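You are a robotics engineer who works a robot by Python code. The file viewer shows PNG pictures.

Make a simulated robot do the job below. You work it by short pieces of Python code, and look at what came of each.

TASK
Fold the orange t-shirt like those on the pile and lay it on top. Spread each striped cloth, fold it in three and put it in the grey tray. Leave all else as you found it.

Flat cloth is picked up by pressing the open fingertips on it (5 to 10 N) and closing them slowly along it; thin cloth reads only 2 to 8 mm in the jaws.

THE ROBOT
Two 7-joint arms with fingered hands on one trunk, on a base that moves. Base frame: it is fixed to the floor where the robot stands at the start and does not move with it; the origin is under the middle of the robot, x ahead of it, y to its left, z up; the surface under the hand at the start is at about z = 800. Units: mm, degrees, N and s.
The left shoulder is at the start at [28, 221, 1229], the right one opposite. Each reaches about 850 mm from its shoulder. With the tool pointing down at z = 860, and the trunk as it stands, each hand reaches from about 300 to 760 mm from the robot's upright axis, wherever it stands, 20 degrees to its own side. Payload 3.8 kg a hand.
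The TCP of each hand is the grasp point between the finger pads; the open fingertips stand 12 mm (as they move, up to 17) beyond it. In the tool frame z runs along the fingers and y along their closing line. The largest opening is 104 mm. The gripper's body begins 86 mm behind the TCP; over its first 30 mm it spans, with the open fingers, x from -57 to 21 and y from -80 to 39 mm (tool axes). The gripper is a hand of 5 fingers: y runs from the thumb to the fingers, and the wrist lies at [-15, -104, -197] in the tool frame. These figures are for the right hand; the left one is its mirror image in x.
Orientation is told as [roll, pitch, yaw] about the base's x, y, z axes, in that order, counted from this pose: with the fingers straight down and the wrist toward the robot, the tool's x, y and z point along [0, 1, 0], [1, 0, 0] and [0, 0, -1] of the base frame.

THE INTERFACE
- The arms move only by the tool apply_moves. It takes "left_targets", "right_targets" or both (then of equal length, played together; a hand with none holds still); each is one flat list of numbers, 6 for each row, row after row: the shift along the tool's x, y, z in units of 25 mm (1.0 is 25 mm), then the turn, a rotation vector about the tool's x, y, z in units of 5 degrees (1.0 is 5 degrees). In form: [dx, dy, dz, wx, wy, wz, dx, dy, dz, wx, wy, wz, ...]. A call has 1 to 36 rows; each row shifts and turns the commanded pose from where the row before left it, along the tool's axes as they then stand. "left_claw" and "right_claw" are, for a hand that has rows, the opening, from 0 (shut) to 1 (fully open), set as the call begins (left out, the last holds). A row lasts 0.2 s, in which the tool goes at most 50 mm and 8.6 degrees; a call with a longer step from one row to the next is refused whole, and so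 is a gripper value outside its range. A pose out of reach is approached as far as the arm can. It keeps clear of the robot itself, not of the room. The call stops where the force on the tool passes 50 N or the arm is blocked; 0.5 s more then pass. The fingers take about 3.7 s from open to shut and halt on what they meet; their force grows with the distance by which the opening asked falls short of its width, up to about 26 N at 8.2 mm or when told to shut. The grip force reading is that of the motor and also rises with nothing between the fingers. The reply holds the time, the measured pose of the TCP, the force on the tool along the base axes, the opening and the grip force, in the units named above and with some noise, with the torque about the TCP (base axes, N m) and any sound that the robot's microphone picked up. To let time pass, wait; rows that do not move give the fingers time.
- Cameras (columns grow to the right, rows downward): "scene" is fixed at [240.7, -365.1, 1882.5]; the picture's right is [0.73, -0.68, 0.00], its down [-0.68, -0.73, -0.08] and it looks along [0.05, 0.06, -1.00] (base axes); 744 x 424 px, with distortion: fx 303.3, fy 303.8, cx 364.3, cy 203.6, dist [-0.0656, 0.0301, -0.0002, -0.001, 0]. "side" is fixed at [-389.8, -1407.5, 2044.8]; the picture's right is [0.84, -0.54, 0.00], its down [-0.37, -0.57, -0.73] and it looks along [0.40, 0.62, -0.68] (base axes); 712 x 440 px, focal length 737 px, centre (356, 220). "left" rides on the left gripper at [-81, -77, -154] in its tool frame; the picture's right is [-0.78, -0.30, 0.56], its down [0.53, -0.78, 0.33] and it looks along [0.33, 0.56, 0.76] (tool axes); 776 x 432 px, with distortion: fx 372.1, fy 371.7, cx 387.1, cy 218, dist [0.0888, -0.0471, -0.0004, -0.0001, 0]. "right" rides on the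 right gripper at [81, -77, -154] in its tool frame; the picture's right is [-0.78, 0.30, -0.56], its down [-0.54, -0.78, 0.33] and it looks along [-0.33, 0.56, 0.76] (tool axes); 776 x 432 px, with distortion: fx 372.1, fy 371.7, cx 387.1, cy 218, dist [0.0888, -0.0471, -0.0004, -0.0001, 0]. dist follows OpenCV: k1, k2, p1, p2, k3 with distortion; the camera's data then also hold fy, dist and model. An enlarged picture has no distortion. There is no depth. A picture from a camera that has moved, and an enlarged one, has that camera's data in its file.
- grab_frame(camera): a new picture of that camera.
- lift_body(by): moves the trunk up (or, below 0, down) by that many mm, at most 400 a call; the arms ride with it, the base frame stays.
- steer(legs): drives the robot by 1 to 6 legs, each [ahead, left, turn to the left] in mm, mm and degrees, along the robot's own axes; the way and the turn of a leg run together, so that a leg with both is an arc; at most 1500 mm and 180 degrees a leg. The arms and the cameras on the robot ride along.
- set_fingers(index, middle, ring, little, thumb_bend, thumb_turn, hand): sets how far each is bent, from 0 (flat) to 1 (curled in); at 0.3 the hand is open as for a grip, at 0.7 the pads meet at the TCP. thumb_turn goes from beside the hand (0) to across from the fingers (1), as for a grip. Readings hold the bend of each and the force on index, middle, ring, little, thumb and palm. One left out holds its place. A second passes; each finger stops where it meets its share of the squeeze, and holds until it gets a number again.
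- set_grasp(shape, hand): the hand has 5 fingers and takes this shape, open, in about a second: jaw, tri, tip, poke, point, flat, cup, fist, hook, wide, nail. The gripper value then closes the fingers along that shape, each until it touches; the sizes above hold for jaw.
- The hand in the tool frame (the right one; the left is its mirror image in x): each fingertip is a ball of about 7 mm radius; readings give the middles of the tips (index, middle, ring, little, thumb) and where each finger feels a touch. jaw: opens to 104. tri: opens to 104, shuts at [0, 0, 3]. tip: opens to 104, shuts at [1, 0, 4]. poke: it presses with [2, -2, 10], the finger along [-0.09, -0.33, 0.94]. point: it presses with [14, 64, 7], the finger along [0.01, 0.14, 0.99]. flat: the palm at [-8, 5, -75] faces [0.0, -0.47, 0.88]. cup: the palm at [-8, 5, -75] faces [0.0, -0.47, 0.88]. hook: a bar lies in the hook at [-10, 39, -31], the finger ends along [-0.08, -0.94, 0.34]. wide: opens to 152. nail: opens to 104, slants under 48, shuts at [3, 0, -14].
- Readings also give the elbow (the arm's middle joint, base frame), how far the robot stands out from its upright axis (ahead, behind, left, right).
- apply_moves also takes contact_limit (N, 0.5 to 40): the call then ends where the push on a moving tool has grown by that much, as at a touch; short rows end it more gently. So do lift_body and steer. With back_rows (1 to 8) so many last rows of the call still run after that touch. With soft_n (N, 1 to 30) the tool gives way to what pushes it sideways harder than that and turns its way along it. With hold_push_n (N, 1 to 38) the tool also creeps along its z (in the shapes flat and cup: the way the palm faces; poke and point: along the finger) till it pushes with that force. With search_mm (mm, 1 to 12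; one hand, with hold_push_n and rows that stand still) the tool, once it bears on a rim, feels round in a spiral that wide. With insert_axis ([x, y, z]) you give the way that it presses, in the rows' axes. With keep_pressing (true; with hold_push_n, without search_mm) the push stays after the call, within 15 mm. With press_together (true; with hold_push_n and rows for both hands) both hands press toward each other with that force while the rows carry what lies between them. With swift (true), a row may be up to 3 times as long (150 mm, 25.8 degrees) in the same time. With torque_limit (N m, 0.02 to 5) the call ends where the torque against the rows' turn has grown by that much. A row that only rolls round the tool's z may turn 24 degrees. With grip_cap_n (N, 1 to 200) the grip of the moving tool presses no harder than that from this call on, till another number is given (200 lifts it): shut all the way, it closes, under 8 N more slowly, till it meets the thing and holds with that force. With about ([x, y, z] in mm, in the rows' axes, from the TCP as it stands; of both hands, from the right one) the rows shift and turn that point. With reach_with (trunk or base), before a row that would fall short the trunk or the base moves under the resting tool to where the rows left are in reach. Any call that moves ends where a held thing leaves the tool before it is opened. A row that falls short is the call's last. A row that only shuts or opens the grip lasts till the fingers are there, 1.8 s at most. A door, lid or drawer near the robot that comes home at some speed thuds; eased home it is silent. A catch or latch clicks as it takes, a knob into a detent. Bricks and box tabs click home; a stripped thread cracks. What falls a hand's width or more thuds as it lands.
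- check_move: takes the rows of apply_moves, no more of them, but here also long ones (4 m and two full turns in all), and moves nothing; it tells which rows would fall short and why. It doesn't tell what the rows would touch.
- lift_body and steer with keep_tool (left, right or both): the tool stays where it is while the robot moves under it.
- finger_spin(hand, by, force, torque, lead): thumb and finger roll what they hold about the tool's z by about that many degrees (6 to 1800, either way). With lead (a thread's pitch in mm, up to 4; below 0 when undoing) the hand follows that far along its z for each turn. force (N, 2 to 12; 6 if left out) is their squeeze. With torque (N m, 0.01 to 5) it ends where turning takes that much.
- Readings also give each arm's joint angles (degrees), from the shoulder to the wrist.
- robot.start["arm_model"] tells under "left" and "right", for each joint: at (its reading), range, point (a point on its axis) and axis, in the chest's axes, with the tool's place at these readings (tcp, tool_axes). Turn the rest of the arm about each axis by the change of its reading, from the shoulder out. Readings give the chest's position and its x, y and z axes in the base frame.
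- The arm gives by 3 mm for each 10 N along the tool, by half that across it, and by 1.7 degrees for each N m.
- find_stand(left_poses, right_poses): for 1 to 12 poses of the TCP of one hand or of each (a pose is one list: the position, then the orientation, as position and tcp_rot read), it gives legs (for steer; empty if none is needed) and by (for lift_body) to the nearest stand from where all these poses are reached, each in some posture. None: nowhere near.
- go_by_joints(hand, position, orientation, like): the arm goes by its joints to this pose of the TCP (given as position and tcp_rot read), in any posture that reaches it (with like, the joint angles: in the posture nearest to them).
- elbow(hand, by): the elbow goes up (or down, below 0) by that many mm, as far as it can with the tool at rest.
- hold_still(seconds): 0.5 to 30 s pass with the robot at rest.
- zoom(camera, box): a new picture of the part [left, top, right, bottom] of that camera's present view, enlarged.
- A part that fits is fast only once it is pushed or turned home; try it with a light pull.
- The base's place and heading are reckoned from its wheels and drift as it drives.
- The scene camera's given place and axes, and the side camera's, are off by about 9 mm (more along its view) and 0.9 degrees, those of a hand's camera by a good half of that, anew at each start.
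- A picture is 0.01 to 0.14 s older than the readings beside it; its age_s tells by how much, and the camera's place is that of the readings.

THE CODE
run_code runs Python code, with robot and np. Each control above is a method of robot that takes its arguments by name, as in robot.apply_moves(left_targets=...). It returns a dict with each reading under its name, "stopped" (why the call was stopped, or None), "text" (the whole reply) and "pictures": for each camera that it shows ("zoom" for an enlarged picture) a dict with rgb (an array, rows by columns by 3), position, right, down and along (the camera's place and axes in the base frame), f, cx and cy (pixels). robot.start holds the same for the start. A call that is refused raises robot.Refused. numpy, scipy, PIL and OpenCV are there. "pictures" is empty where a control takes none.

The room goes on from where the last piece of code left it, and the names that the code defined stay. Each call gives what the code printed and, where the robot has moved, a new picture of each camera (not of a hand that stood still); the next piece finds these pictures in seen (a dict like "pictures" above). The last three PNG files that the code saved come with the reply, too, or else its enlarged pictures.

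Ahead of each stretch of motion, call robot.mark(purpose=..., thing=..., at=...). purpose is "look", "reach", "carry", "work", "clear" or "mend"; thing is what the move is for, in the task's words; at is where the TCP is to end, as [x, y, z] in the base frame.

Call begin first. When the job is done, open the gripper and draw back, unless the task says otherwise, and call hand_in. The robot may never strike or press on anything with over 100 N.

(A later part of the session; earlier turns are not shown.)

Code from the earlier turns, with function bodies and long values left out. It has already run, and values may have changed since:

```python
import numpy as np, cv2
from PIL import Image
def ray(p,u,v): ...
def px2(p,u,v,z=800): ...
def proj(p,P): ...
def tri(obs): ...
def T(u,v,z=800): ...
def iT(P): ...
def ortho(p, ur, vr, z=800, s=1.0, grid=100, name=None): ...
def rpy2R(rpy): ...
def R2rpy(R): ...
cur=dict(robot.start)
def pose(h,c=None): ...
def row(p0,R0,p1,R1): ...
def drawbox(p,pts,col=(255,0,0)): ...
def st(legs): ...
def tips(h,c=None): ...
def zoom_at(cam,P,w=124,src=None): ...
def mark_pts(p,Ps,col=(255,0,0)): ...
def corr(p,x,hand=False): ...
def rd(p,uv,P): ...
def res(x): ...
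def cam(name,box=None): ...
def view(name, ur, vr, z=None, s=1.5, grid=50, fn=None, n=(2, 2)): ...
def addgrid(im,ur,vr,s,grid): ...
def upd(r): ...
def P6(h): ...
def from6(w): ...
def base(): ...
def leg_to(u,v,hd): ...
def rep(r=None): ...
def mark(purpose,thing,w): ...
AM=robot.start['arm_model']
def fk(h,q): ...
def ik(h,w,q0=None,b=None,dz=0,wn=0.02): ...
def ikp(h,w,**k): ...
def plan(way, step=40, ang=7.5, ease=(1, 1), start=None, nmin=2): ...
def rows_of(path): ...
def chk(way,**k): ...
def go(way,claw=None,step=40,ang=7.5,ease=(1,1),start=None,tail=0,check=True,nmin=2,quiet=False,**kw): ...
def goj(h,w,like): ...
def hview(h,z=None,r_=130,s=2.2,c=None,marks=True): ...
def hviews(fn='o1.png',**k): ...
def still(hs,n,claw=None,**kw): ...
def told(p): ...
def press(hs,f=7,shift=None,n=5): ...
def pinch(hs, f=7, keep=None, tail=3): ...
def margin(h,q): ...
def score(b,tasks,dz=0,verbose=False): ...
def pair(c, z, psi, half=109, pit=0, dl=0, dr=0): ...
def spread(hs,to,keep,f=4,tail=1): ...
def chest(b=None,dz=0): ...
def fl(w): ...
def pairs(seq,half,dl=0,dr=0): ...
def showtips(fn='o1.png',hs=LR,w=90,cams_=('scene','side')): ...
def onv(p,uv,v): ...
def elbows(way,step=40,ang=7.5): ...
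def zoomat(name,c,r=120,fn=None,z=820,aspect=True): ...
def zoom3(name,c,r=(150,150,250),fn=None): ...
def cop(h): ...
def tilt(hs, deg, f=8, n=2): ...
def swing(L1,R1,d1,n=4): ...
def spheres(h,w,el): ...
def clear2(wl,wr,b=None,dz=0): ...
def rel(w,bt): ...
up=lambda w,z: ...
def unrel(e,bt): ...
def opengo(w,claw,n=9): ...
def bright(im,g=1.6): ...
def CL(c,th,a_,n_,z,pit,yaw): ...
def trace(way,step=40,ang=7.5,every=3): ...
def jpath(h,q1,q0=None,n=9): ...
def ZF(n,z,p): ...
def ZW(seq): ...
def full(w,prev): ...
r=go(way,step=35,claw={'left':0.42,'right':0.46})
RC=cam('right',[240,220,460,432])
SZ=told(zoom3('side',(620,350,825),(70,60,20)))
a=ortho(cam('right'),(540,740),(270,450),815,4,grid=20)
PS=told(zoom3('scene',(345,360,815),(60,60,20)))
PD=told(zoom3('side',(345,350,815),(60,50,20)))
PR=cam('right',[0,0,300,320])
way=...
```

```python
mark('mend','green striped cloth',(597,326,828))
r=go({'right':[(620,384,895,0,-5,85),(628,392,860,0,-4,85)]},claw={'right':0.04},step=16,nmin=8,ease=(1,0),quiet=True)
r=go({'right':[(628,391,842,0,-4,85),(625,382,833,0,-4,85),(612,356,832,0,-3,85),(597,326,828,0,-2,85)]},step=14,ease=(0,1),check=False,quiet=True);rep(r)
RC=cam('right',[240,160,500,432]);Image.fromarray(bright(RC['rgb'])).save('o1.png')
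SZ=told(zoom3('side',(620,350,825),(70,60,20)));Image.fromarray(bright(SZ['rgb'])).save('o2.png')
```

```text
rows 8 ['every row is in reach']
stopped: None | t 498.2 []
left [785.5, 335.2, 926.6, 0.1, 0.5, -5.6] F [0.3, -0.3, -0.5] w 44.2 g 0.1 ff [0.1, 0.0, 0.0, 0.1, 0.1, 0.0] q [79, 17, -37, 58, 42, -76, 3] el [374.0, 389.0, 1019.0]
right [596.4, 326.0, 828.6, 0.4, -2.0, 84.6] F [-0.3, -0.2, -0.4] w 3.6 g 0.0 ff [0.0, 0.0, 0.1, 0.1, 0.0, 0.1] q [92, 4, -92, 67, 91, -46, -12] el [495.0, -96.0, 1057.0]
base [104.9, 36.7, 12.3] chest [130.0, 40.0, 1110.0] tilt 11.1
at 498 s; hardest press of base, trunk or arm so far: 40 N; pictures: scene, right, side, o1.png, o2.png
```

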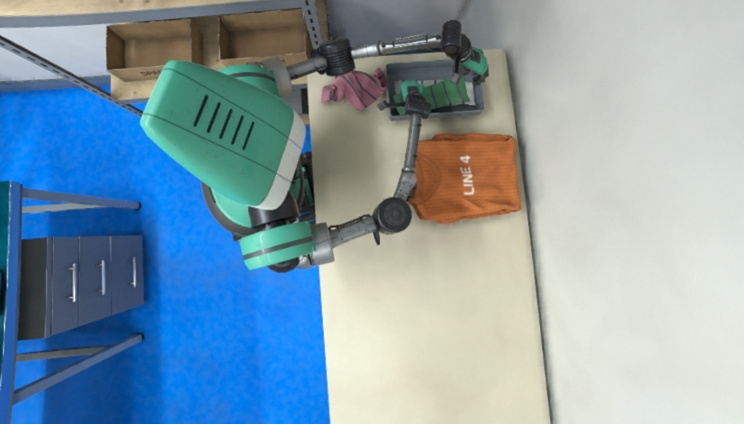

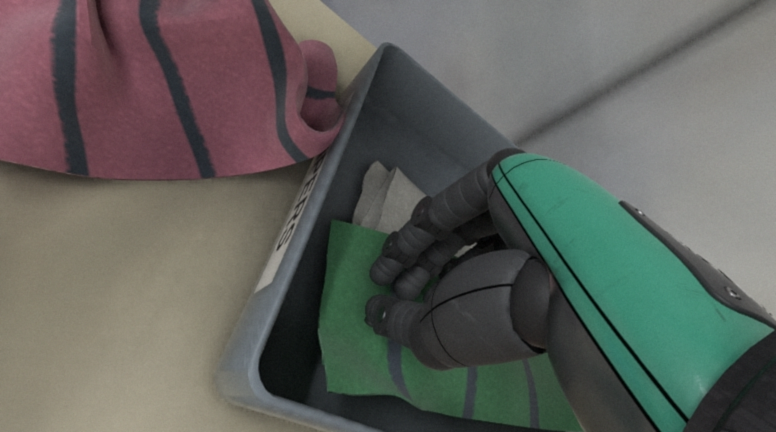

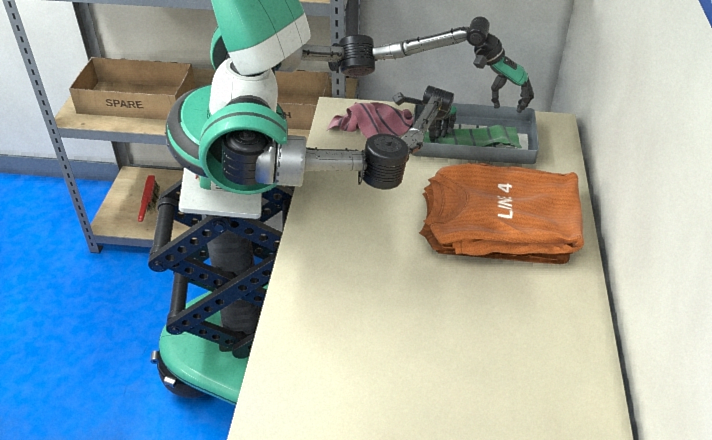

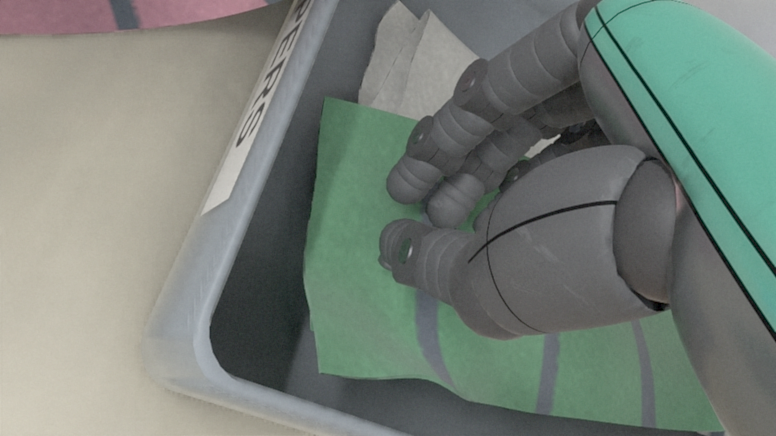

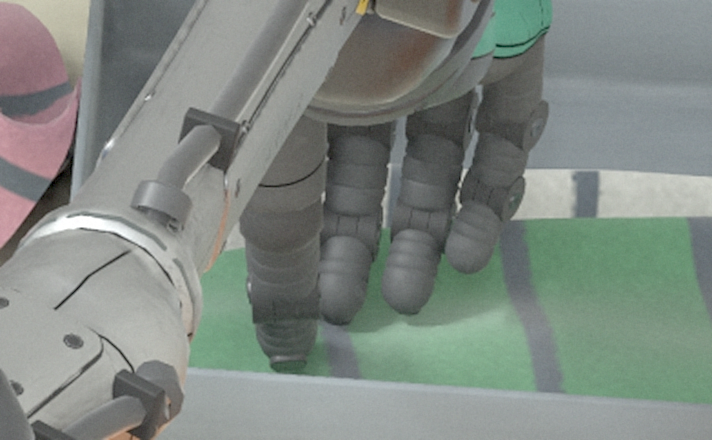

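```python
mark('clear','green striped cloth',(585,325,935))
r=go({'right':[(596,326,860,0,-3,85),(585,325,935,0,-6,82)]},claw={'right':0.3},step=35,check=False)
a=ortho(cam('right'),(520,800),(240,470),812,3,grid=20);b=ortho(cam('left'),(640,920),(240,470),808,3,grid=20);Image.fromarray(bright(np.hstack([a,b]))).save('o1.png')
WD=zoom3('side',(700,350,830),(170,90,40));Image.fromarray(bright(WD['rgb'],1.3)).save('o2.png')
```

```text
stopped: None | t 500.0 []
left [785.6, 335.2, 926.6, 0.1, 0.5, -5.6] F [0.3, -0.3, -0.3] w 44.2 g 0.1 ff [0.0, 0.1, 0.1, 0.1, 0.1, 0.1] q [79, 17, -37, 58, 42, -76, 3] el [374.0, 389.0, 1019.0]
right [584.0, 324.8, 935.4, -0.2, -5.6, 82.3] F [-0.8, -0.2, -0.5] w 30.4 g 0.1 ff [0.0, 0.0, 0.0, 0.0, 0.0, 0.0] q [102, 8, -88, 78, 90, -50, -1] el [504.0, -119.0, 1107.0]
base [104.9, 36.7, 12.3] chest [130.0, 40.0, 1110.0] tilt 11.1
at 500 s; hardest press of base, trunk or arm so far: 40 N; pictures: scene, right, side, o1.png, o2.png
```

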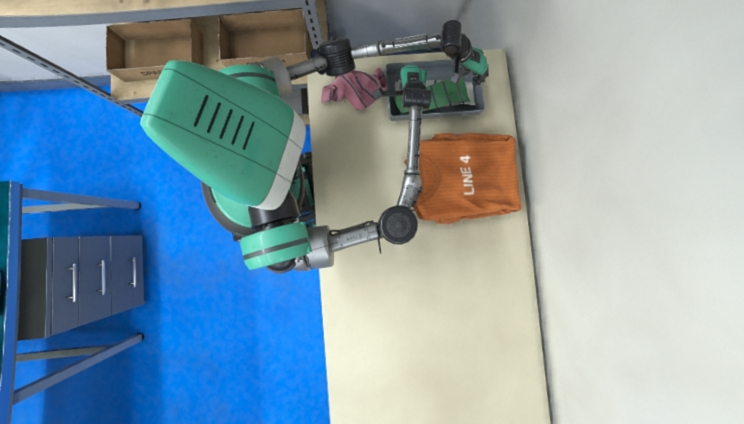

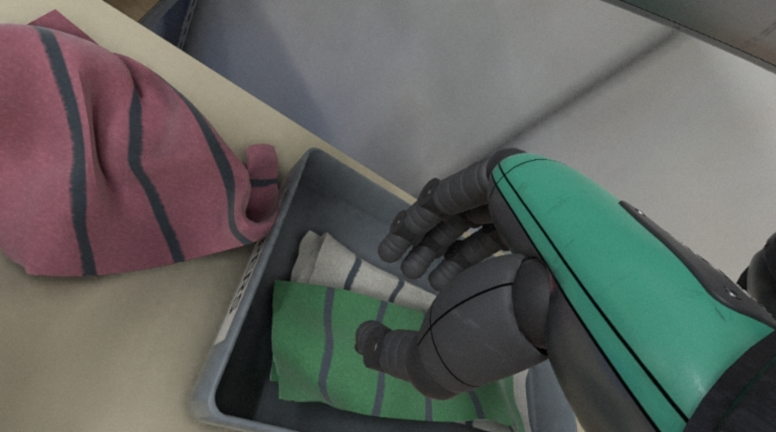

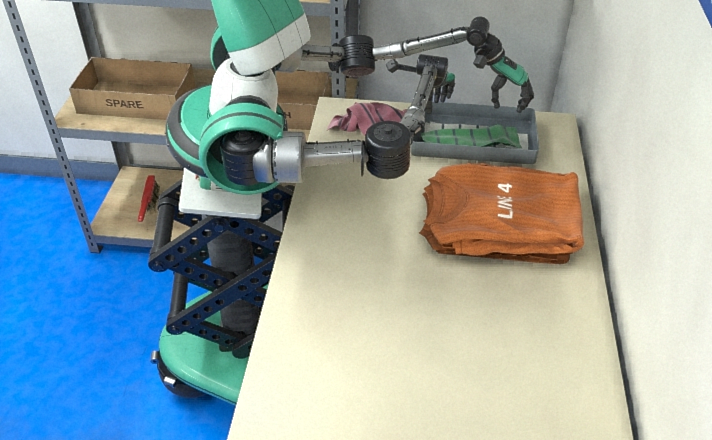

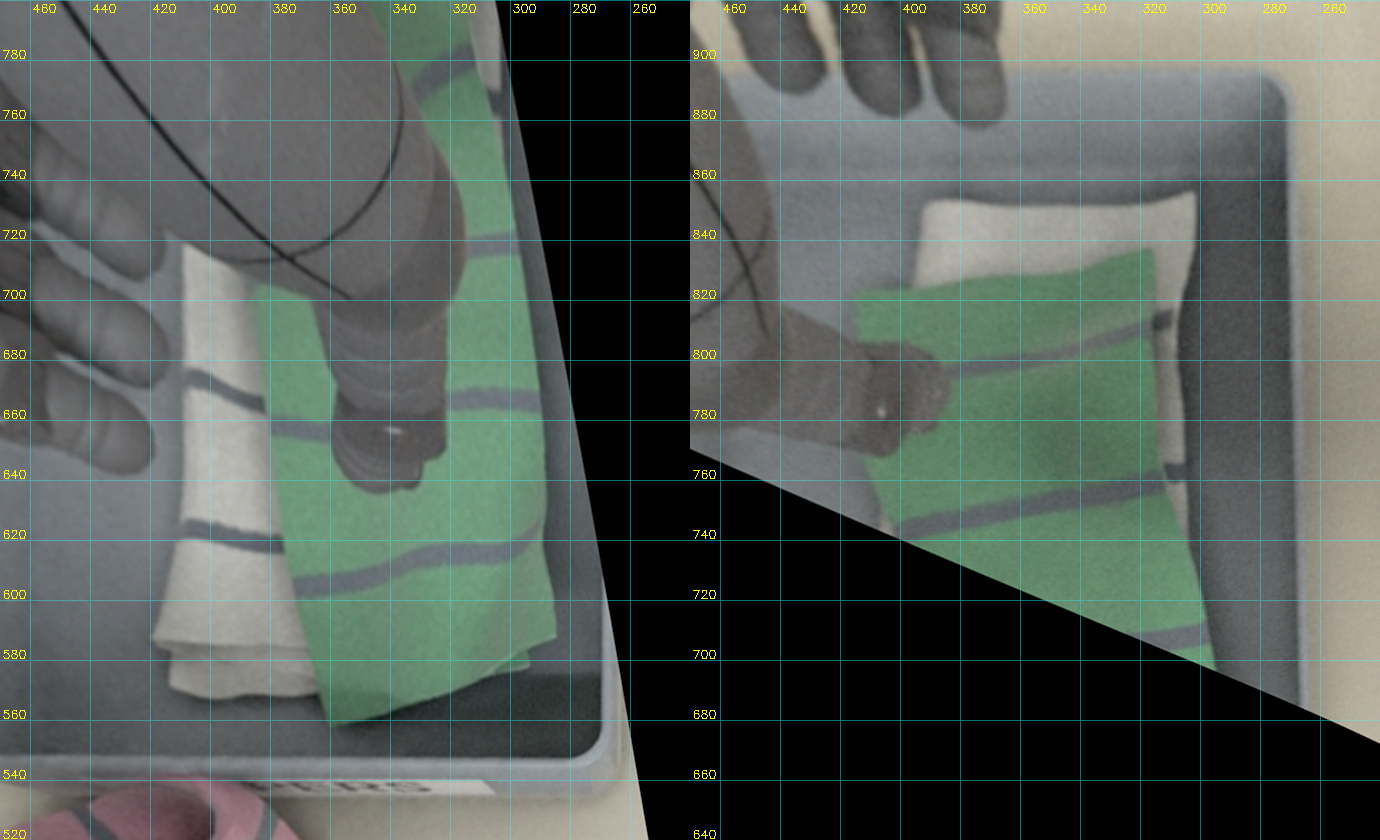

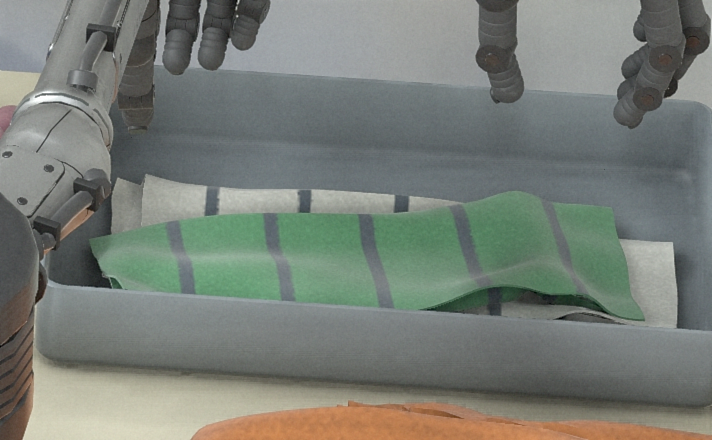

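```python
PKw=(318,362,813,0,-28,84)
for b in [(20,-330,40),(0,-330,35),(20,-350,45),(30,-300,40),(0,-300,45),(40,-350,50)]:
    b=np.array(b,float);q0=np.array(cur['left_joint angles'],float)
    s=np.r_[unrel(P6('left')[:3],b),0,0,P6('left')[5]+b[2]-base()[2]]
    qq=q0;els=[]
    for t in np.linspace(0,1,8)[1:]:
        w=s+(np.array(PKw)+[0,-25,0,0,0,0]-s)*t;qq,e,el=ik('left',w,q0=qq,b=b,wn=0.05);els.append(el.round().tolist())
    q2,e2,el2=ik('left',PKw,b=b)
    print(b,s.round()[[0,1,5]],qq.round().astype(int).tolist(),round(e,1),els[-1],'| free',q2.round().astype(int).tolist(),el2.round().tolist(),round(margin('left',q2)))
print(AM['left']['range'])
```

```text
[  20. -330.   40.] [484. 250.  22.] [48, 35, -43, 91, -15, -83, 78] 0.0 [-40.0, 102.0, 914.0] | free [39, 20, -19, 86, -30, -73, 62] [-9.0, 46.0, 869.0] 42
[   0. -330.   35.] [513. 208.  17.] [46, 39, -41, 92, -13, -85, 80] 0.0 [-43.0, 115.0, 920.0] | free [37, 23, -17, 87, -29, -75, 63] [-14.0, 57.0, 871.0] 40
[  20. -350.   45.] [432. 269.  27.] [52, 28, -44, 82, -17, -78, 75] 0.0 [-33.0, 69.0, 915.0] | free [45, 14, -22, 77, -31, -68, 61] [-0.0, 23.0, 882.0] 37
[  30. -300.   40.] [494. 280.  22.] [45, 37, -44, 98, -16, -88, 80] 0.0 [-43.0, 130.0, 910.0] | free [34, 20, -20, 94, -31, -77, 62] [-14.0, 64.0, 858.0] 38
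[   0. -300.   45.] [412. 319.  27.] [52, 24, -47, 86, -19, -84, 77] 0.0 [-41.0, 108.0, 906.0] | free [43, 10, -25, 82, -35, -74, 63] [-13.0, 53.0, 871.0] 33
[  40. -350.   50.] [397. 302.  32.] [54, 24, -46, 80, -17, -76, 74] 0.0 [-30.0, 57.0, 913.0] | free [47, 10, -24, 75, -31, -67, 60] [6.0, 12.0, 883.0] 33
[[-66.0, 170.0], [-23.0, 147.0], [-147.0, 147.0], [2.0, 144.0], [-164.0, 164.0], [-115.0, 115.0], [-172.0, 172.0]]
at 500 s; hardest press of base, trunk or arm so far: 40 N; pictures: none, as the robot has not moved
```

```python
HANG=(595,-330,1270,0,-45,-14)
for b in [(0,-350,0),(0,-350,10),(0,-350,20),(0,-300,10)]:
    b=np.array(b,float);q0=np.array(cur['left_joint angles'],float)
    s=np.r_[unrel(P6('left')[:3],b),0,0,P6('left')[5]+b[2]-base()[2]]
    W=np.array([s,(450,170,930,0,-15,50),np.array(PKw)+[0,-25,0,0,0,0],(340,330,950,0,-30,75),(430,150,1200,0,-40,45),HANG],float)
    qq=q0;print(b)
    for a_,b_ in zip(W[:-1],W[1:]):
        for t in np.linspace(0,1,7)[1:]:
            qq,e,el=ik('left',a_+(b_-a_)*t,q0=qq,b=b,wn=0.05)
        q2,e2,el2=ik('left',b_,b=b)
        print('  ',b_.round().tolist(),qq.round().astype(int).tolist(),round(e,1),el.round().tolist(),'| free',q2.round().astype(int).tolist(),el2.round().tolist(),round(margin('left',q2)))
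```

```text
[   0. -350.    0.]
   [450.0, 170.0, 930.0, 0.0, -15.0, 50.0] [41, 112, -42, 126, 44, -64, 94] 0.0 [38.0, 146.0, 1194.0] | free [14, 32, 29, 126, 5, -96, 30] [106.0, 36.0, 865.0] 18
   [318.0, 337.0, 813.0, 0.0, -28.0, 84.0] [30, 109, -64, 112, 22, -73, 134] 0.0 [55.0, 153.0, 1175.0] | free [-6, 22, 42, 112, -23, -72, 56] [9.0, -2.0, 845.0] 32
   [340.0, 330.0, 950.0, 0.0, -30.0, 75.0] [42, 127, -60, 122, 30, -65, 118] 0.0 [-1.0, 118.0, 1243.0] | free [10, 24, 49, 122, -14, -80, 27] [82.0, 8.0, 845.0] 22
   [430.0, 150.0, 1200.0, 0.0, -40.0, 45.0] [64, 120, -24, 131, 52, -73, 74] 0.0 [-26.0, 127.0, 1206.0] | free [39, 61, 25, 131, 20, -105, 33] [151.0, 130.0, 1001.0] 10
   [595.0, -330.0, 1270.0, 0.0, -45.0, -14.0] [-18, 147, 60, 106, 59, -45, 84] 0.1 [203.0, 6.0, 1322.0] | free [84, 4, -25, 106, 12, -90, 24] [352.0, -124.0, 1040.0] 25
[   0. -350.   10.]
   [450.0, 170.0, 930.0, 0.0, -15.0, 50.0] [40, 80, -26, 119, 34, -81, 75] 0.0 [30.0, 167.0, 1060.0] | free [26, 42, 6, 119, 10, -94, 43] [73.0, 87.0, 903.0] 21
   [318.0, 337.0, 813.0, 0.0, -28.0, 84.0] [24, 93, -43, 108, 16, -80, 118] 0.0 [-2.0, 169.0, 1102.0] | free [2, 32, 23, 108, -23, -77, 63] [-14.0, 38.0, 860.0] 36
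   [340.0, 330.0, 950.0, 0.0, -30.0, 75.0] [32, 110, -38, 118, 29, -73, 108] 0.0 [-30.0, 151.0, 1189.0] | free [15, 32, 30, 118, -14, -83, 38] [39.0, 48.0, 865.0] 26
   [430.0, 150.0, 1200.0, 0.0, -40.0, 45.0] [30, 118, 6, 126, 52, -71, 81] 0.0 [-34.0, 126.0, 1245.0] | free [60, 55, -2, 126, 16, -103, 36] [131.0, 136.0, 1013.0] 12
   [595.0, -330.0, 1270.0, 0.0, -45.0, -14.0] [-46, 147, 90, 103, 48, -47, 72] 26.4 [219.0, 46.0, 1244.0] | free [87, -3, -31, 97, 15, -82, 27] [316.0, -103.0, 1058.0] 20
[   0. -350.   20.]
   [450.0, 170.0, 930.0, 0.0, -15.0, 50.0] [51, 53, -31, 111, 21, -89, 59] 0.0 [42.0, 137.0, 976.0] | free [40, 31, -10, 111, 4, -93, 39] [76.0, 67.0, 897.0] 22
   [318.0, 337.0, 813.0, 0.0, -28.0, 84.0] [33, 69, -37, 102, 2, -85, 97] 0.0 [-40.0, 150.0, 997.0] | free [16, 38, 1, 102, -21, -80, 68] [-27.0, 64.0, 876.0] 35
   [340.0, 330.0, 950.0, 0.0, -30.0, 75.0] [40, 77, -29, 111, 14, -85, 82] 0.0 [-52.0, 163.0, 1046.0] | free [27, 39, 7, 111, -13, -85, 47] [7.0, 81.0, 892.0] 30
   [430.0, 150.0, 1200.0, 0.0, -40.0, 45.0] [77, 52, -27, 119, 20, -98, 46] 0.0 [85.0, 149.0, 1050.0] | free [67, 26, -7, 119, -2, -101, 21] [165.0, 75.0, 979.0] 14
   [595.0, -330.0, 1270.0, 0.0, -45.0, -14.0] [104, 2, -52, 88, 32, -68, 43] 0.0 [265.0, -36.0, 1134.0] | free [93, -8, -39, 88, 21, -73, 31] [277.0, -81.0, 1087.0] 15
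[   0. -300.   10.]
   [450.0, 170.0, 930.0, 0.0, -15.0, 50.0] [42, 73, -28, 124, 29, -91, 76] 0.0 [53.0, 210.0, 1030.0] | free [28, 40, -1, 124, 5, -100, 47] [85.0, 126.0, 896.0] 15
   [318.0, 337.0, 813.0, 0.0, -28.0, 84.0] [24, 91, -43, 116, 15, -89, 120] 0.0 [0.0, 219.0, 1093.0] | free [0, 28, 19, 116, -27, -82, 64] [-21.0, 68.0, 849.0] 28
   [340.0, 330.0, 950.0, 0.0, -30.0, 75.0] [33, 109, -37, 125, 28, -82, 109] 0.0 [-28.0, 204.0, 1182.0] | free [14, 27, 26, 125, -20, -88, 38] [42.0, 76.0, 850.0] 19
   [430.0, 150.0, 1200.0, 0.0, -40.0, 45.0] [22, 122, 16, 130, 55, -76, 87] 0.0 [-19.0, 165.0, 1267.0] | free [65, 4, 7, 130, -29, -105, -5] [271.0, -5.0, 955.0] 10
   [595.0, -330.0, 1270.0, 0.0, -45.0, -14.0] [-48, 147, 90, 106, 42, -42, 78] 58.4 [223.0, 97.0, 1237.0] | free [91, -6, -37, 92, 13, -81, 32] [318.0, -75.0, 1076.0] 17
at 500 s; hardest press of base, trunk or arm so far: 40 N; pictures: none, as the robot has not moved
```

```python
BP=np.array([0,-345,35.])
b0=base();lg=leg_to(*BP);print(lg)
mark('reach','pink striped cloth',(318,337,813))
r=upd(robot.steer(legs=[lg]));rep(r)
ZP=showtips('o2.png',w=110)
```

```text
[-250.96676981942053, -309.5078409214577, 22.65552587132801]
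stopped: None | t 502.9 []
left [506.8, 203.2, 925.3, 0.1, 0.5, 17.3] F [0.6, -0.2, -0.1] w 44.2 g 0.1 ff [0.1, 0.0, 0.0, 0.0, 0.1, 0.0] q [79, 17, -37, 58, 42, -76, 3] el [106.0, 91.0, 1019.0]
right [325.3, 114.7, 934.0, -0.2, -5.5, 105.3] F [-0.2, -0.2, -0.3] w 30.4 g 0.0 ff [0.0, 0.0, 0.0, 0.1, 0.0, 0.0] q [102, 8, -88, 78, 90, -50, -1] el [425.0, -326.0, 1106.0]
base [-0.8, -338.0, 35.2] chest [19.0, -325.0, 1110.0] tilt 11.2
scene left [[426.0, 217.0], [415.0, 185.0], [404.0, 150.0], [395.0, 111.0], [308.0, 248.0]] px/mm 2.09
scene right [[349.0, 182.0], [384.0, 171.0], [417.0, 154.0], [444.0, 134.0], [395.0, 272.0]] px/mm 2.15
side left [[428.0, 261.0], [420.0, 235.0], [413.0, 202.0], [407.0, 156.0], [279.0, 264.0]] px/mm 2.54
side right [[335.0, 222.0], [379.0, 218.0], [422.0, 203.0], [460.0, 174.0], [365.0, 301.0]] px/mm 2.62
at 503 s; hardest press of base, trunk or arm so far: 40 N; pictures: scene, right, left, side, o2.png
```

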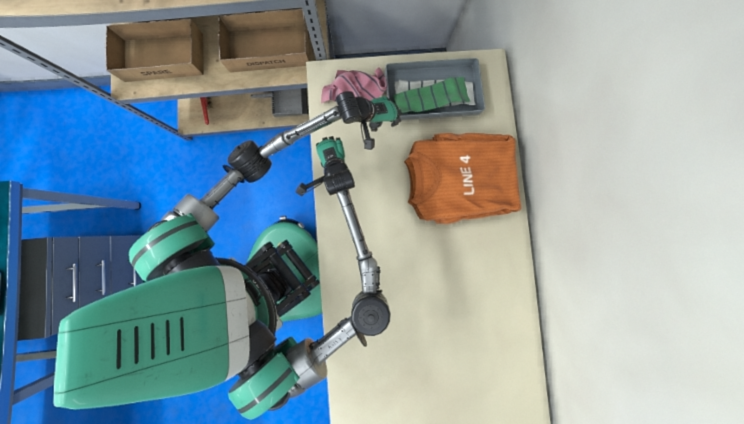

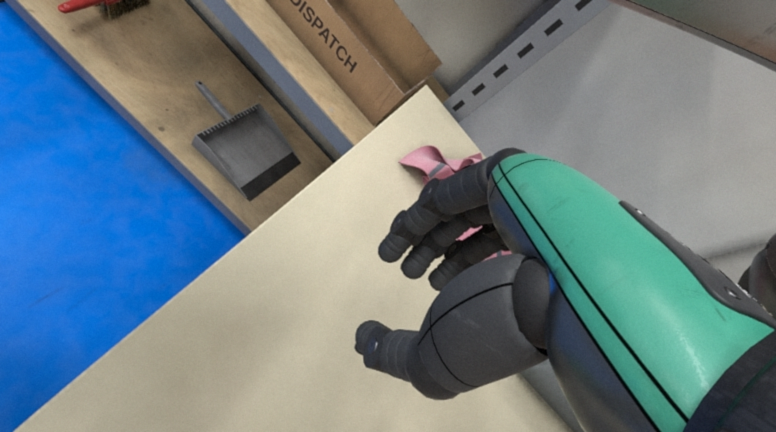

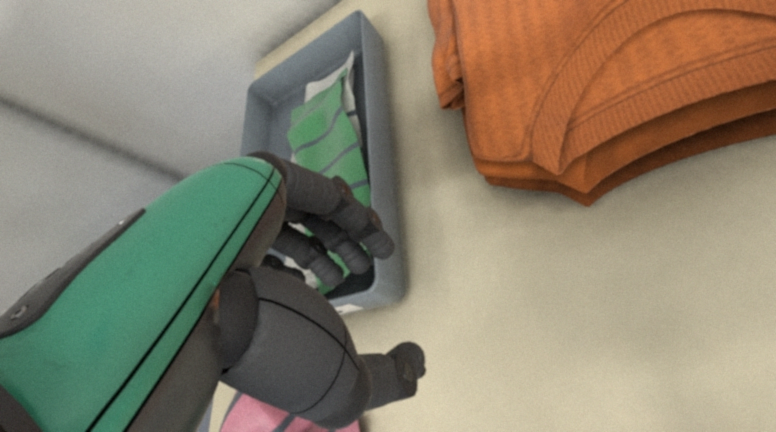

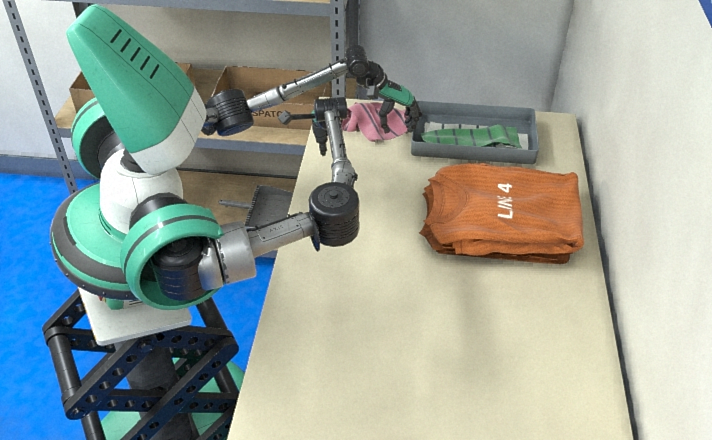

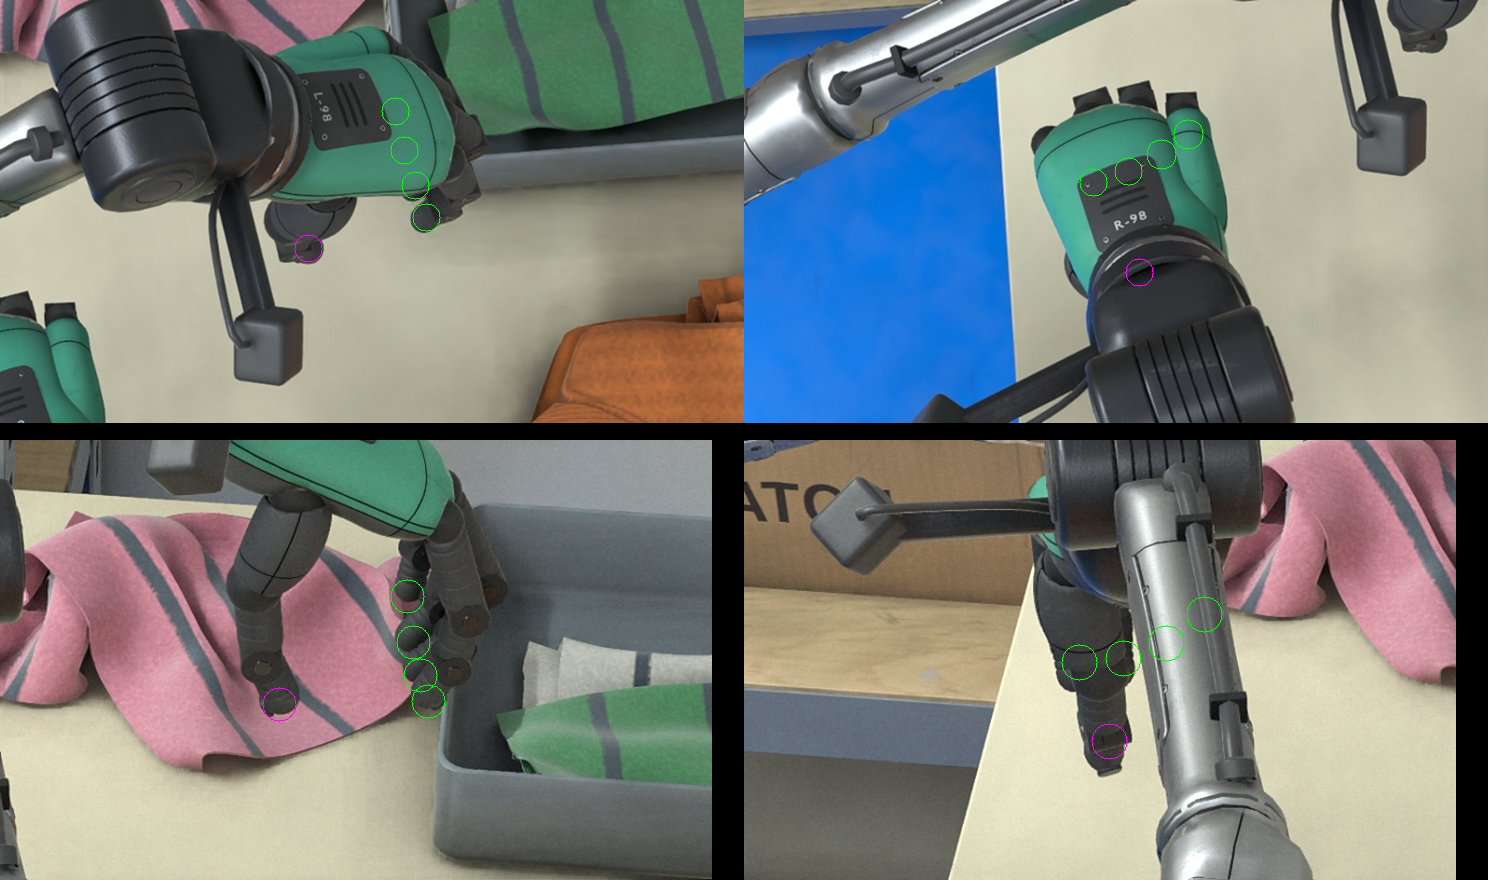

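```python
BW=np.array([0,-350,0.])
RW=rel((540,-480,1040,76,0,-48),BW);print(np.round(RW))
way={'left':[(470,225,925,0,-6,30),(390,275,905,0,-18,60),(325,305,865,0,-27,83),(319,318,840,0,-28,86)],
     'right':[(365,20,965,10,-4,80),(440,-70,1010,35,0,45),(495,-125,1035,62,0,8),RW]}
print(chk(way));trace(way)
```

```text
[ 515. -133. 1040.   76.    0.  -13.]
rows 21 ['every row is in reach']
True
left [504, 205, 925, 0, 0, 18] [78, 18, -37, 60, 42, -76, 5] [102, 94, 1015] 0
left [477, 221, 925, 0, -5, 28] [72, 25, -37, 74, 37, -75, 18] [65, 110, 990] 0
left [437, 246, 920, 0, -11, 42] [64, 33, -37, 87, 26, -76, 36] [21, 121, 968] 0
left [395, 272, 907, 0, -17, 58] [58, 37, -37, 95, 12, -80, 53] [-11, 123, 954] 0
left [357, 289, 890, 0, -23, 72] [54, 39, -39, 99, 0, -87, 66] [-28, 120, 943] 0
left [328, 302, 869, 0, -27, 82] [51, 39, -40, 98, -9, -92, 74] [-35, 114, 932] 0
left [320, 314, 848, 0, -28, 86] [49, 38, -40, 95, -13, -91, 77] [-34, 108, 924] 0
left [319, 318, 840, 0, -28, 86] [48, 37, -40, 94, -14, -90, 78] [-34, 106, 921] 0
right [329, 104, 937, 1, -5, 103] [102, 11, -87, 81, 89, -50, 3] [431, -335, 1107] 0
right [358, 32, 960, 8, -4, 84] [103, 26, -85, 99, 81, -55, 30] [462, -409, 1115] 0
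right [397, -24, 986, 20, -2, 65] [104, 41, -83, 109, 82, -56, 48] [471, -482, 1118] 0
right [436, -65, 1008, 33, 0, 47] [103, 54, -82, 115, 83, -52, 65] [463, -550, 1115] 0
right [466, -99, 1023, 46, 0, 30] [102, 66, -82, 125, 70, -44, 90] [442, -610, 1108] 0
right [490, -122, 1034, 59, 0, 12] [99, 75, -84, 134, 44, -43, 126] [422, -646, 1102] 0
right [510, -132, 1039, 72, 0, -6] [91, 72, -83, 140, 13, -59, 159] [427, -638, 1086] 0
right [515, -133, 1040, 76, 0, -13] [83, 69, -78, 140, 5, -68, 165] [433, -623, 1067] 0
at 503 s; hardest press of base, trunk or arm so far: 40 N; pictures: scene, side
```

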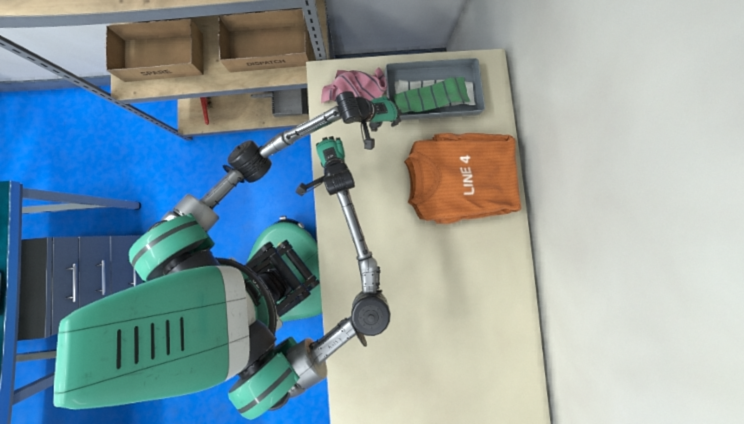

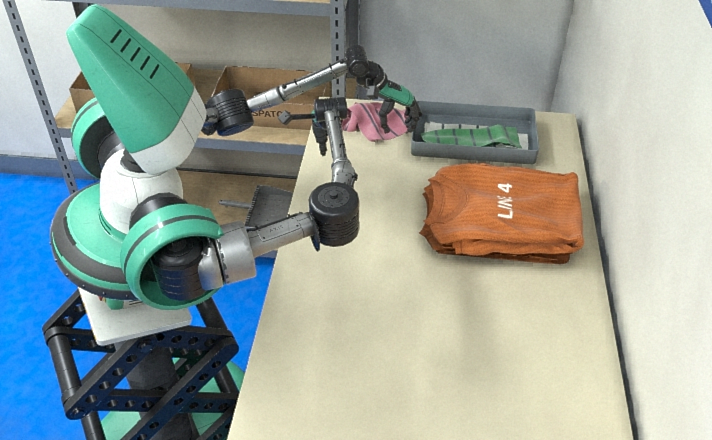

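```python
RW=rel((560,-490,1040,76,0,-46),BW)
way['right'][2]=(505,-120,1035,62,0,10);way['right'][3]=RW
mark('reach','pink striped cloth',(319,375,818))
r=go(way,claw={'left':0.3,'right':0.46})
LC=cam('left',[280,130,560,400]);Image.fromarray(LC['rgb']).save('o1.png')
ZP=showtips('o2.png',hs=('left',),w=70)
Image.fromarray(hview('left',z=805,r_=90,s=4,c=(330,360))).save('o3.png')
```

```text
rows 21 ['every row is in reach']
stopped: None | t 507.6 []
left [318.5, 316.1, 840.8, -0.0, -27.8, 85.9] F [-1.0, 0.0, -0.1] w 31.4 g 0.0 ff [0.0, 0.0, 0.1, 0.1, 0.1, 0.0] q [47, 36, -37, 94, -15, -90, 76] el [-33.0, 100.0, 913.0]
right [537.1, -130.6, 1040.3, 76.3, 0.1, -10.7] F [-0.8, 0.0, -0.3] w 46.5 g 0.1 ff [0.0, 0.1, 0.0, 0.1, 0.0, 0.1] q [86, 70, -80, 137, 6, -60, 165] el [431.0, -631.0, 1073.0]
base [-0.9, -338.3, 35.1] chest [19.0, -326.0, 1108.0] tilt 11.3
scene left [[395.0, 159.0], [341.0, 155.0], [292.0, 158.0], [238.0, 155.0], [383.0, 301.0]] px/mm 2.98
side left [[396.0, 199.0], [332.0, 187.0], [273.0, 177.0], [211.0, 145.0], [344.0, 346.0]] px/mm 3.68
at 508 s; hardest press of base, trunk or arm so far: 40 N; pictures: scene, right, left, side, o1.png, o2.png, o3.png
```

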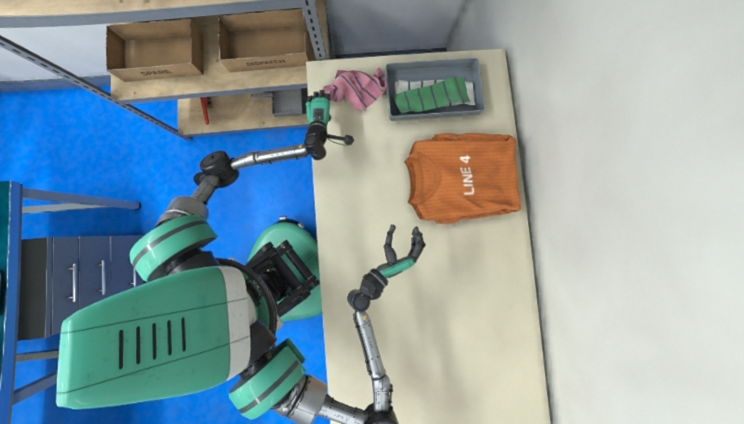

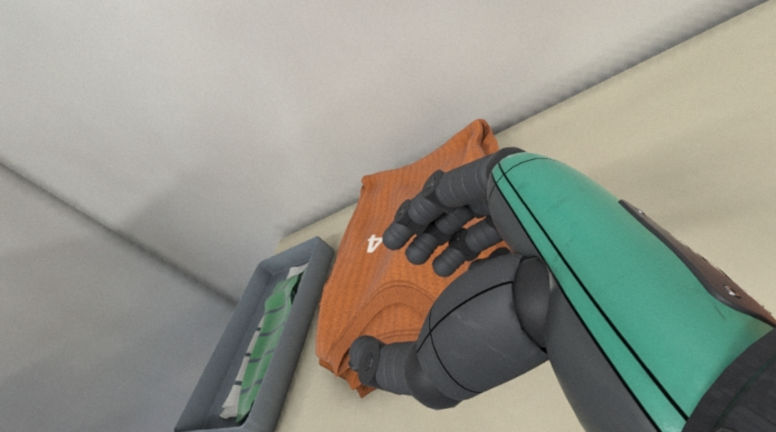

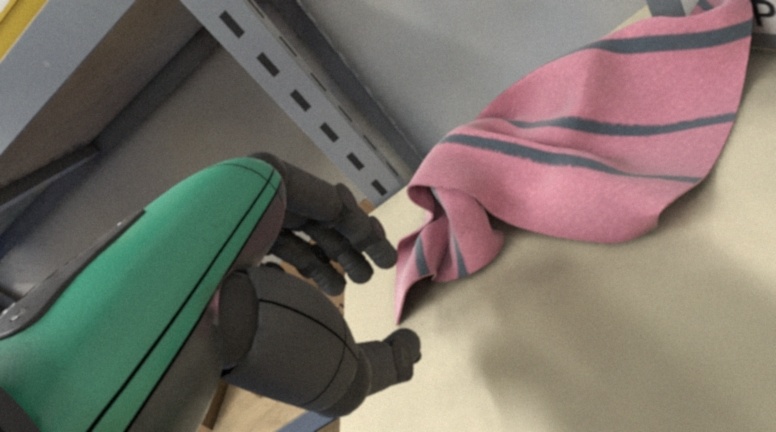

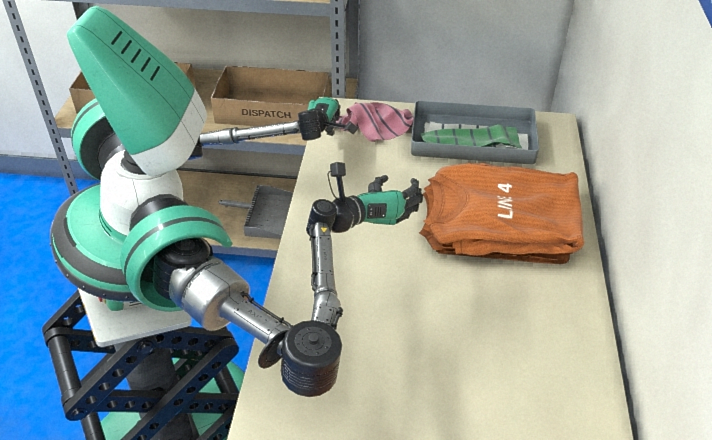

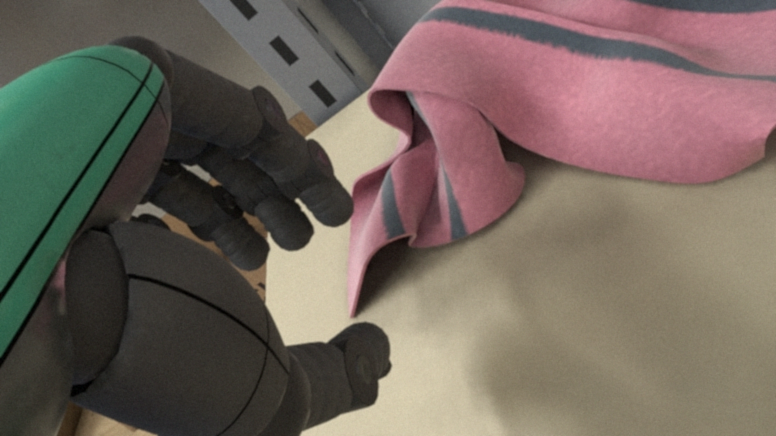

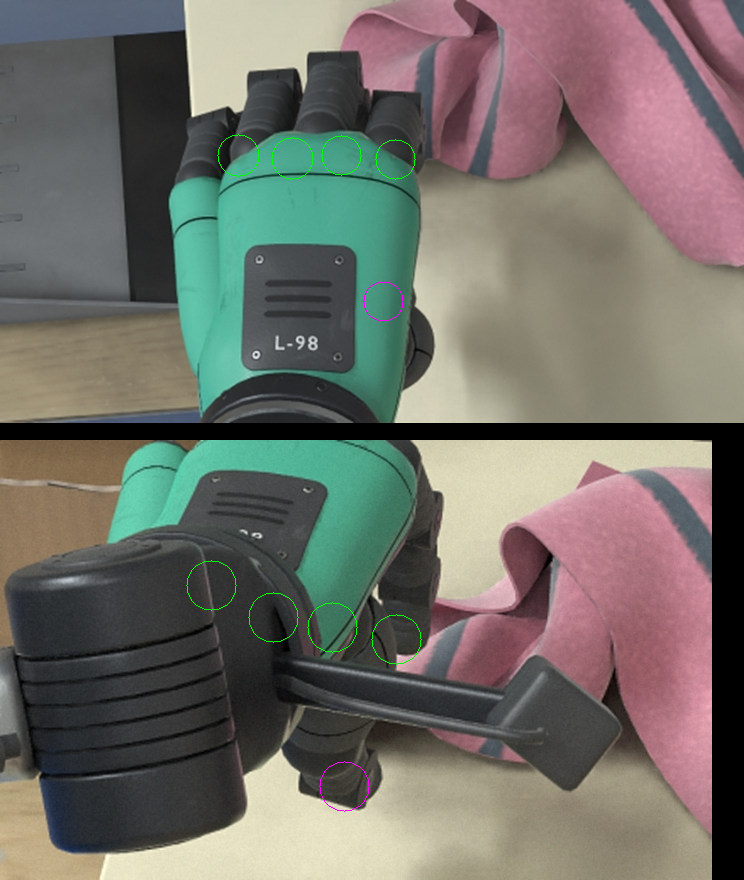

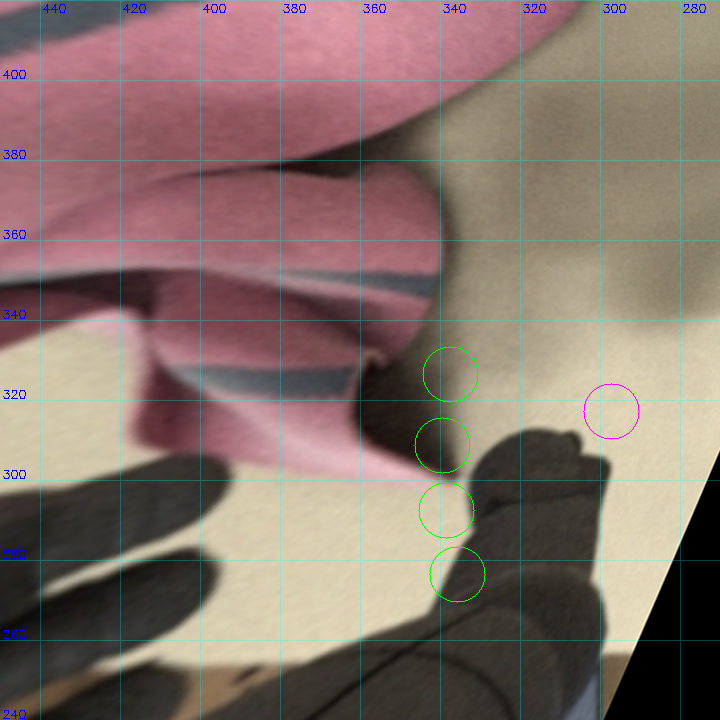

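```python
for nm,a_,b_,c_ in [('tip',(273,319),(178,290),(352,317)),('stripe1 edge',(367,281),(334,227),(395,235)),('rim peak',(308,130),(298,93),(358,181)),('stripe2 edge',(425,298),(410,293),(459,236)),('low pleat',(388,283),(329,252),(411,246))]:
    X,e=tri([(PS,*a_),(LC,*c_)]);X2,e2=tri([(PD,*b_),(LC,*c_)]);print(nm,iT(X).round(),np.round(e,1),iT(X2).round(),np.round(e2,1))
print([iT(t).round().tolist() for t in tips('left')], proj(LC,tips('left')).round().tolist())
```

```text
tip [297. 346. 798.] [2.6 2.6] [300. 337. 806.] [1.3 1.3]
stripe1 edge [331. 350. 816.] [2.2 2.2] [336. 333. 829.] [1.4 1.4]
rim peak [315. 407. 810.] [1.3 1.3] [316. 406. 812.] [2. 2.]
stripe2 edge [349. 350. 799.] [2.5 2.5] [354. 319. 824.] [0.2 0.2]
low pleat [335. 351. 808.] [4.9 4.9] [333. 343. 815.] [1.8 1.8]
[[326.0, 337.0, 848.0], [309.0, 339.0, 849.0], [292.0, 338.0, 852.0], [276.0, 336.0, 863.0], [317.0, 297.0, 828.0]] [[333.0, 202.0], [290.0, 225.0], [249.0, 248.0], [190.0, 259.0], [362.0, 345.0]]
at 508 s; hardest press of base, trunk or arm so far: 40 N; pictures: none, as the robot has not moved
```

```python
r=go({'left':[(319,338,826,0,-28,87)]},step=16,ease=(0,0),check=False,quiet=True)
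r=go({'left':[(319.5,345,811,0,-28,88)]},step=4,ease=(0,0),check=False,quiet=True,contact_limit=1.5);rep(r)
print([iT(t).round().tolist() for t in tips('left')])
LC=cam('left',[280,130,560,400]);Image.fromarray(LC['rgb']).save('o1.png')
```

```text
stopped: stopped in row 5 (left hand): the force on the tool changed by as much as was asked; the commanded pose now lies on the row's line, as far along as the tool got | t 510.1 []
left [319.5, 343.1, 816.7, 0.1, -28.2, 87.7] F [-0.8, 0.2, 0.5] w 31.4 g 0.0 ff [0.0, 0.0, 0.0, 0.0, 0.2, 0.0] q [48, 34, -38, 86, -17, -85, 79] el [-25.0, 97.0, 915.0]
right [537.4, -130.3, 1040.7, 76.2, 0.1, -10.6] F [-0.4, 0.2, -0.4] w 46.5 g 0.2 ff [0.0, 0.1, 0.0, 0.0, 0.1, 0.0] q [86, 70, -81, 136, 6, -60, 165] el [430.0, -630.0, 1075.0]
base [-0.9, -338.3, 35.1] chest [18.0, -326.0, 1110.0] tilt 11.1
[[327.0, 365.0, 824.0], [309.0, 366.0, 826.0], [293.0, 364.0, 828.0], [277.0, 361.0, 839.0], [319.0, 324.0, 803.0]]
at 510 s; hardest press of base, trunk or arm so far: 40 N; pictures: scene, left, side, o1.png
```

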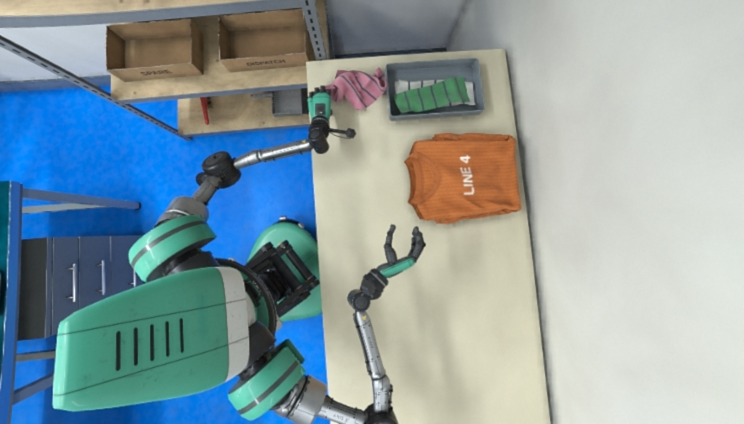

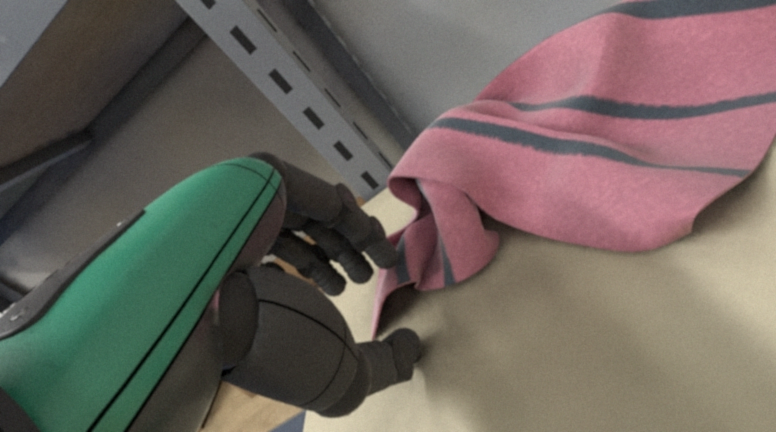

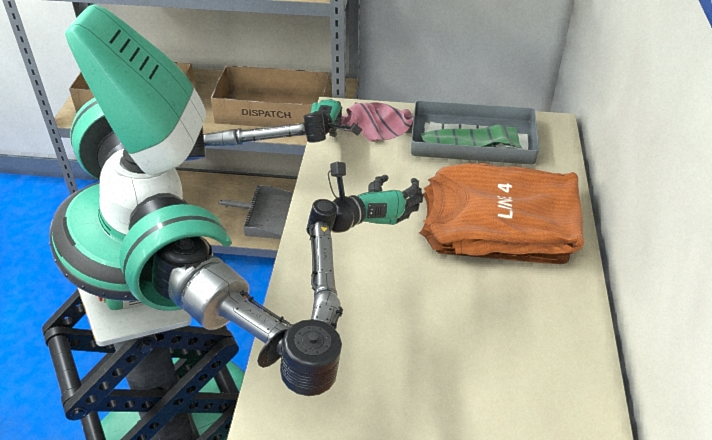

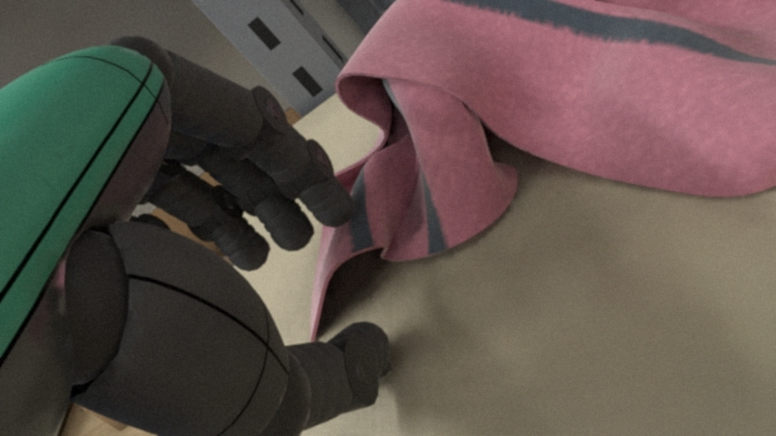

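```python
r=go({'left':[(319.5,352,820.5,0,-28,88),(319.5,382,820,0,-28,88)]},claw={'left':0.4},step=9,check=False,quiet=True,tail=1);rep(r)
print([iT(t).round().tolist() for t in tips('left')])
LC=cam('left',[280,180,520,420]);Image.fromarray(bright(LC['rgb'],1.3)).save('o1.png')
ZP=showtips('o2.png',hs=('left',),w=70)
```

```text
stopped: None | t 511.8 []
left [318.5, 382.0, 820.1, 0.0, -27.8, 88.2] F [-0.9, 0.1, -0.4] w 41.9 g 0.1 ff [0.0, 0.1, 0.1, 0.0, 0.1, 0.0] q [51, 34, -36, 79, -16, -80, 77] el [-17.0, 102.0, 925.0]
right [537.2, -130.7, 1040.8, 76.2, 0.1, -10.7] F [-0.8, -0.1, -0.5] w 46.5 g 0.1 ff [0.1, 0.0, 0.0, 0.1, 0.0, 0.0] q [86, 70, -81, 136, 6, -60, 165] el [430.0, -630.0, 1075.0]
base [-0.9, -338.3, 35.1] chest [18.0, -326.0, 1110.0] tilt 11.1
[[325.0, 408.0, 830.0], [308.0, 409.0, 829.0], [292.0, 408.0, 833.0], [276.0, 404.0, 844.0], [318.0, 358.0, 804.0]]
scene left [[389.0, 147.0], [340.0, 148.0], [292.0, 150.0], [241.0, 147.0], [388.0, 321.0]] px/mm 2.89
side left [[392.0, 185.0], [334.0, 179.0], [276.0, 167.0], [217.0, 137.0], [346.0, 362.0]] px/mm 3.58
at 512 s; hardest press of base, trunk or arm so far: 40 N; pictures: scene, left, side, o1.png, o2.png
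```

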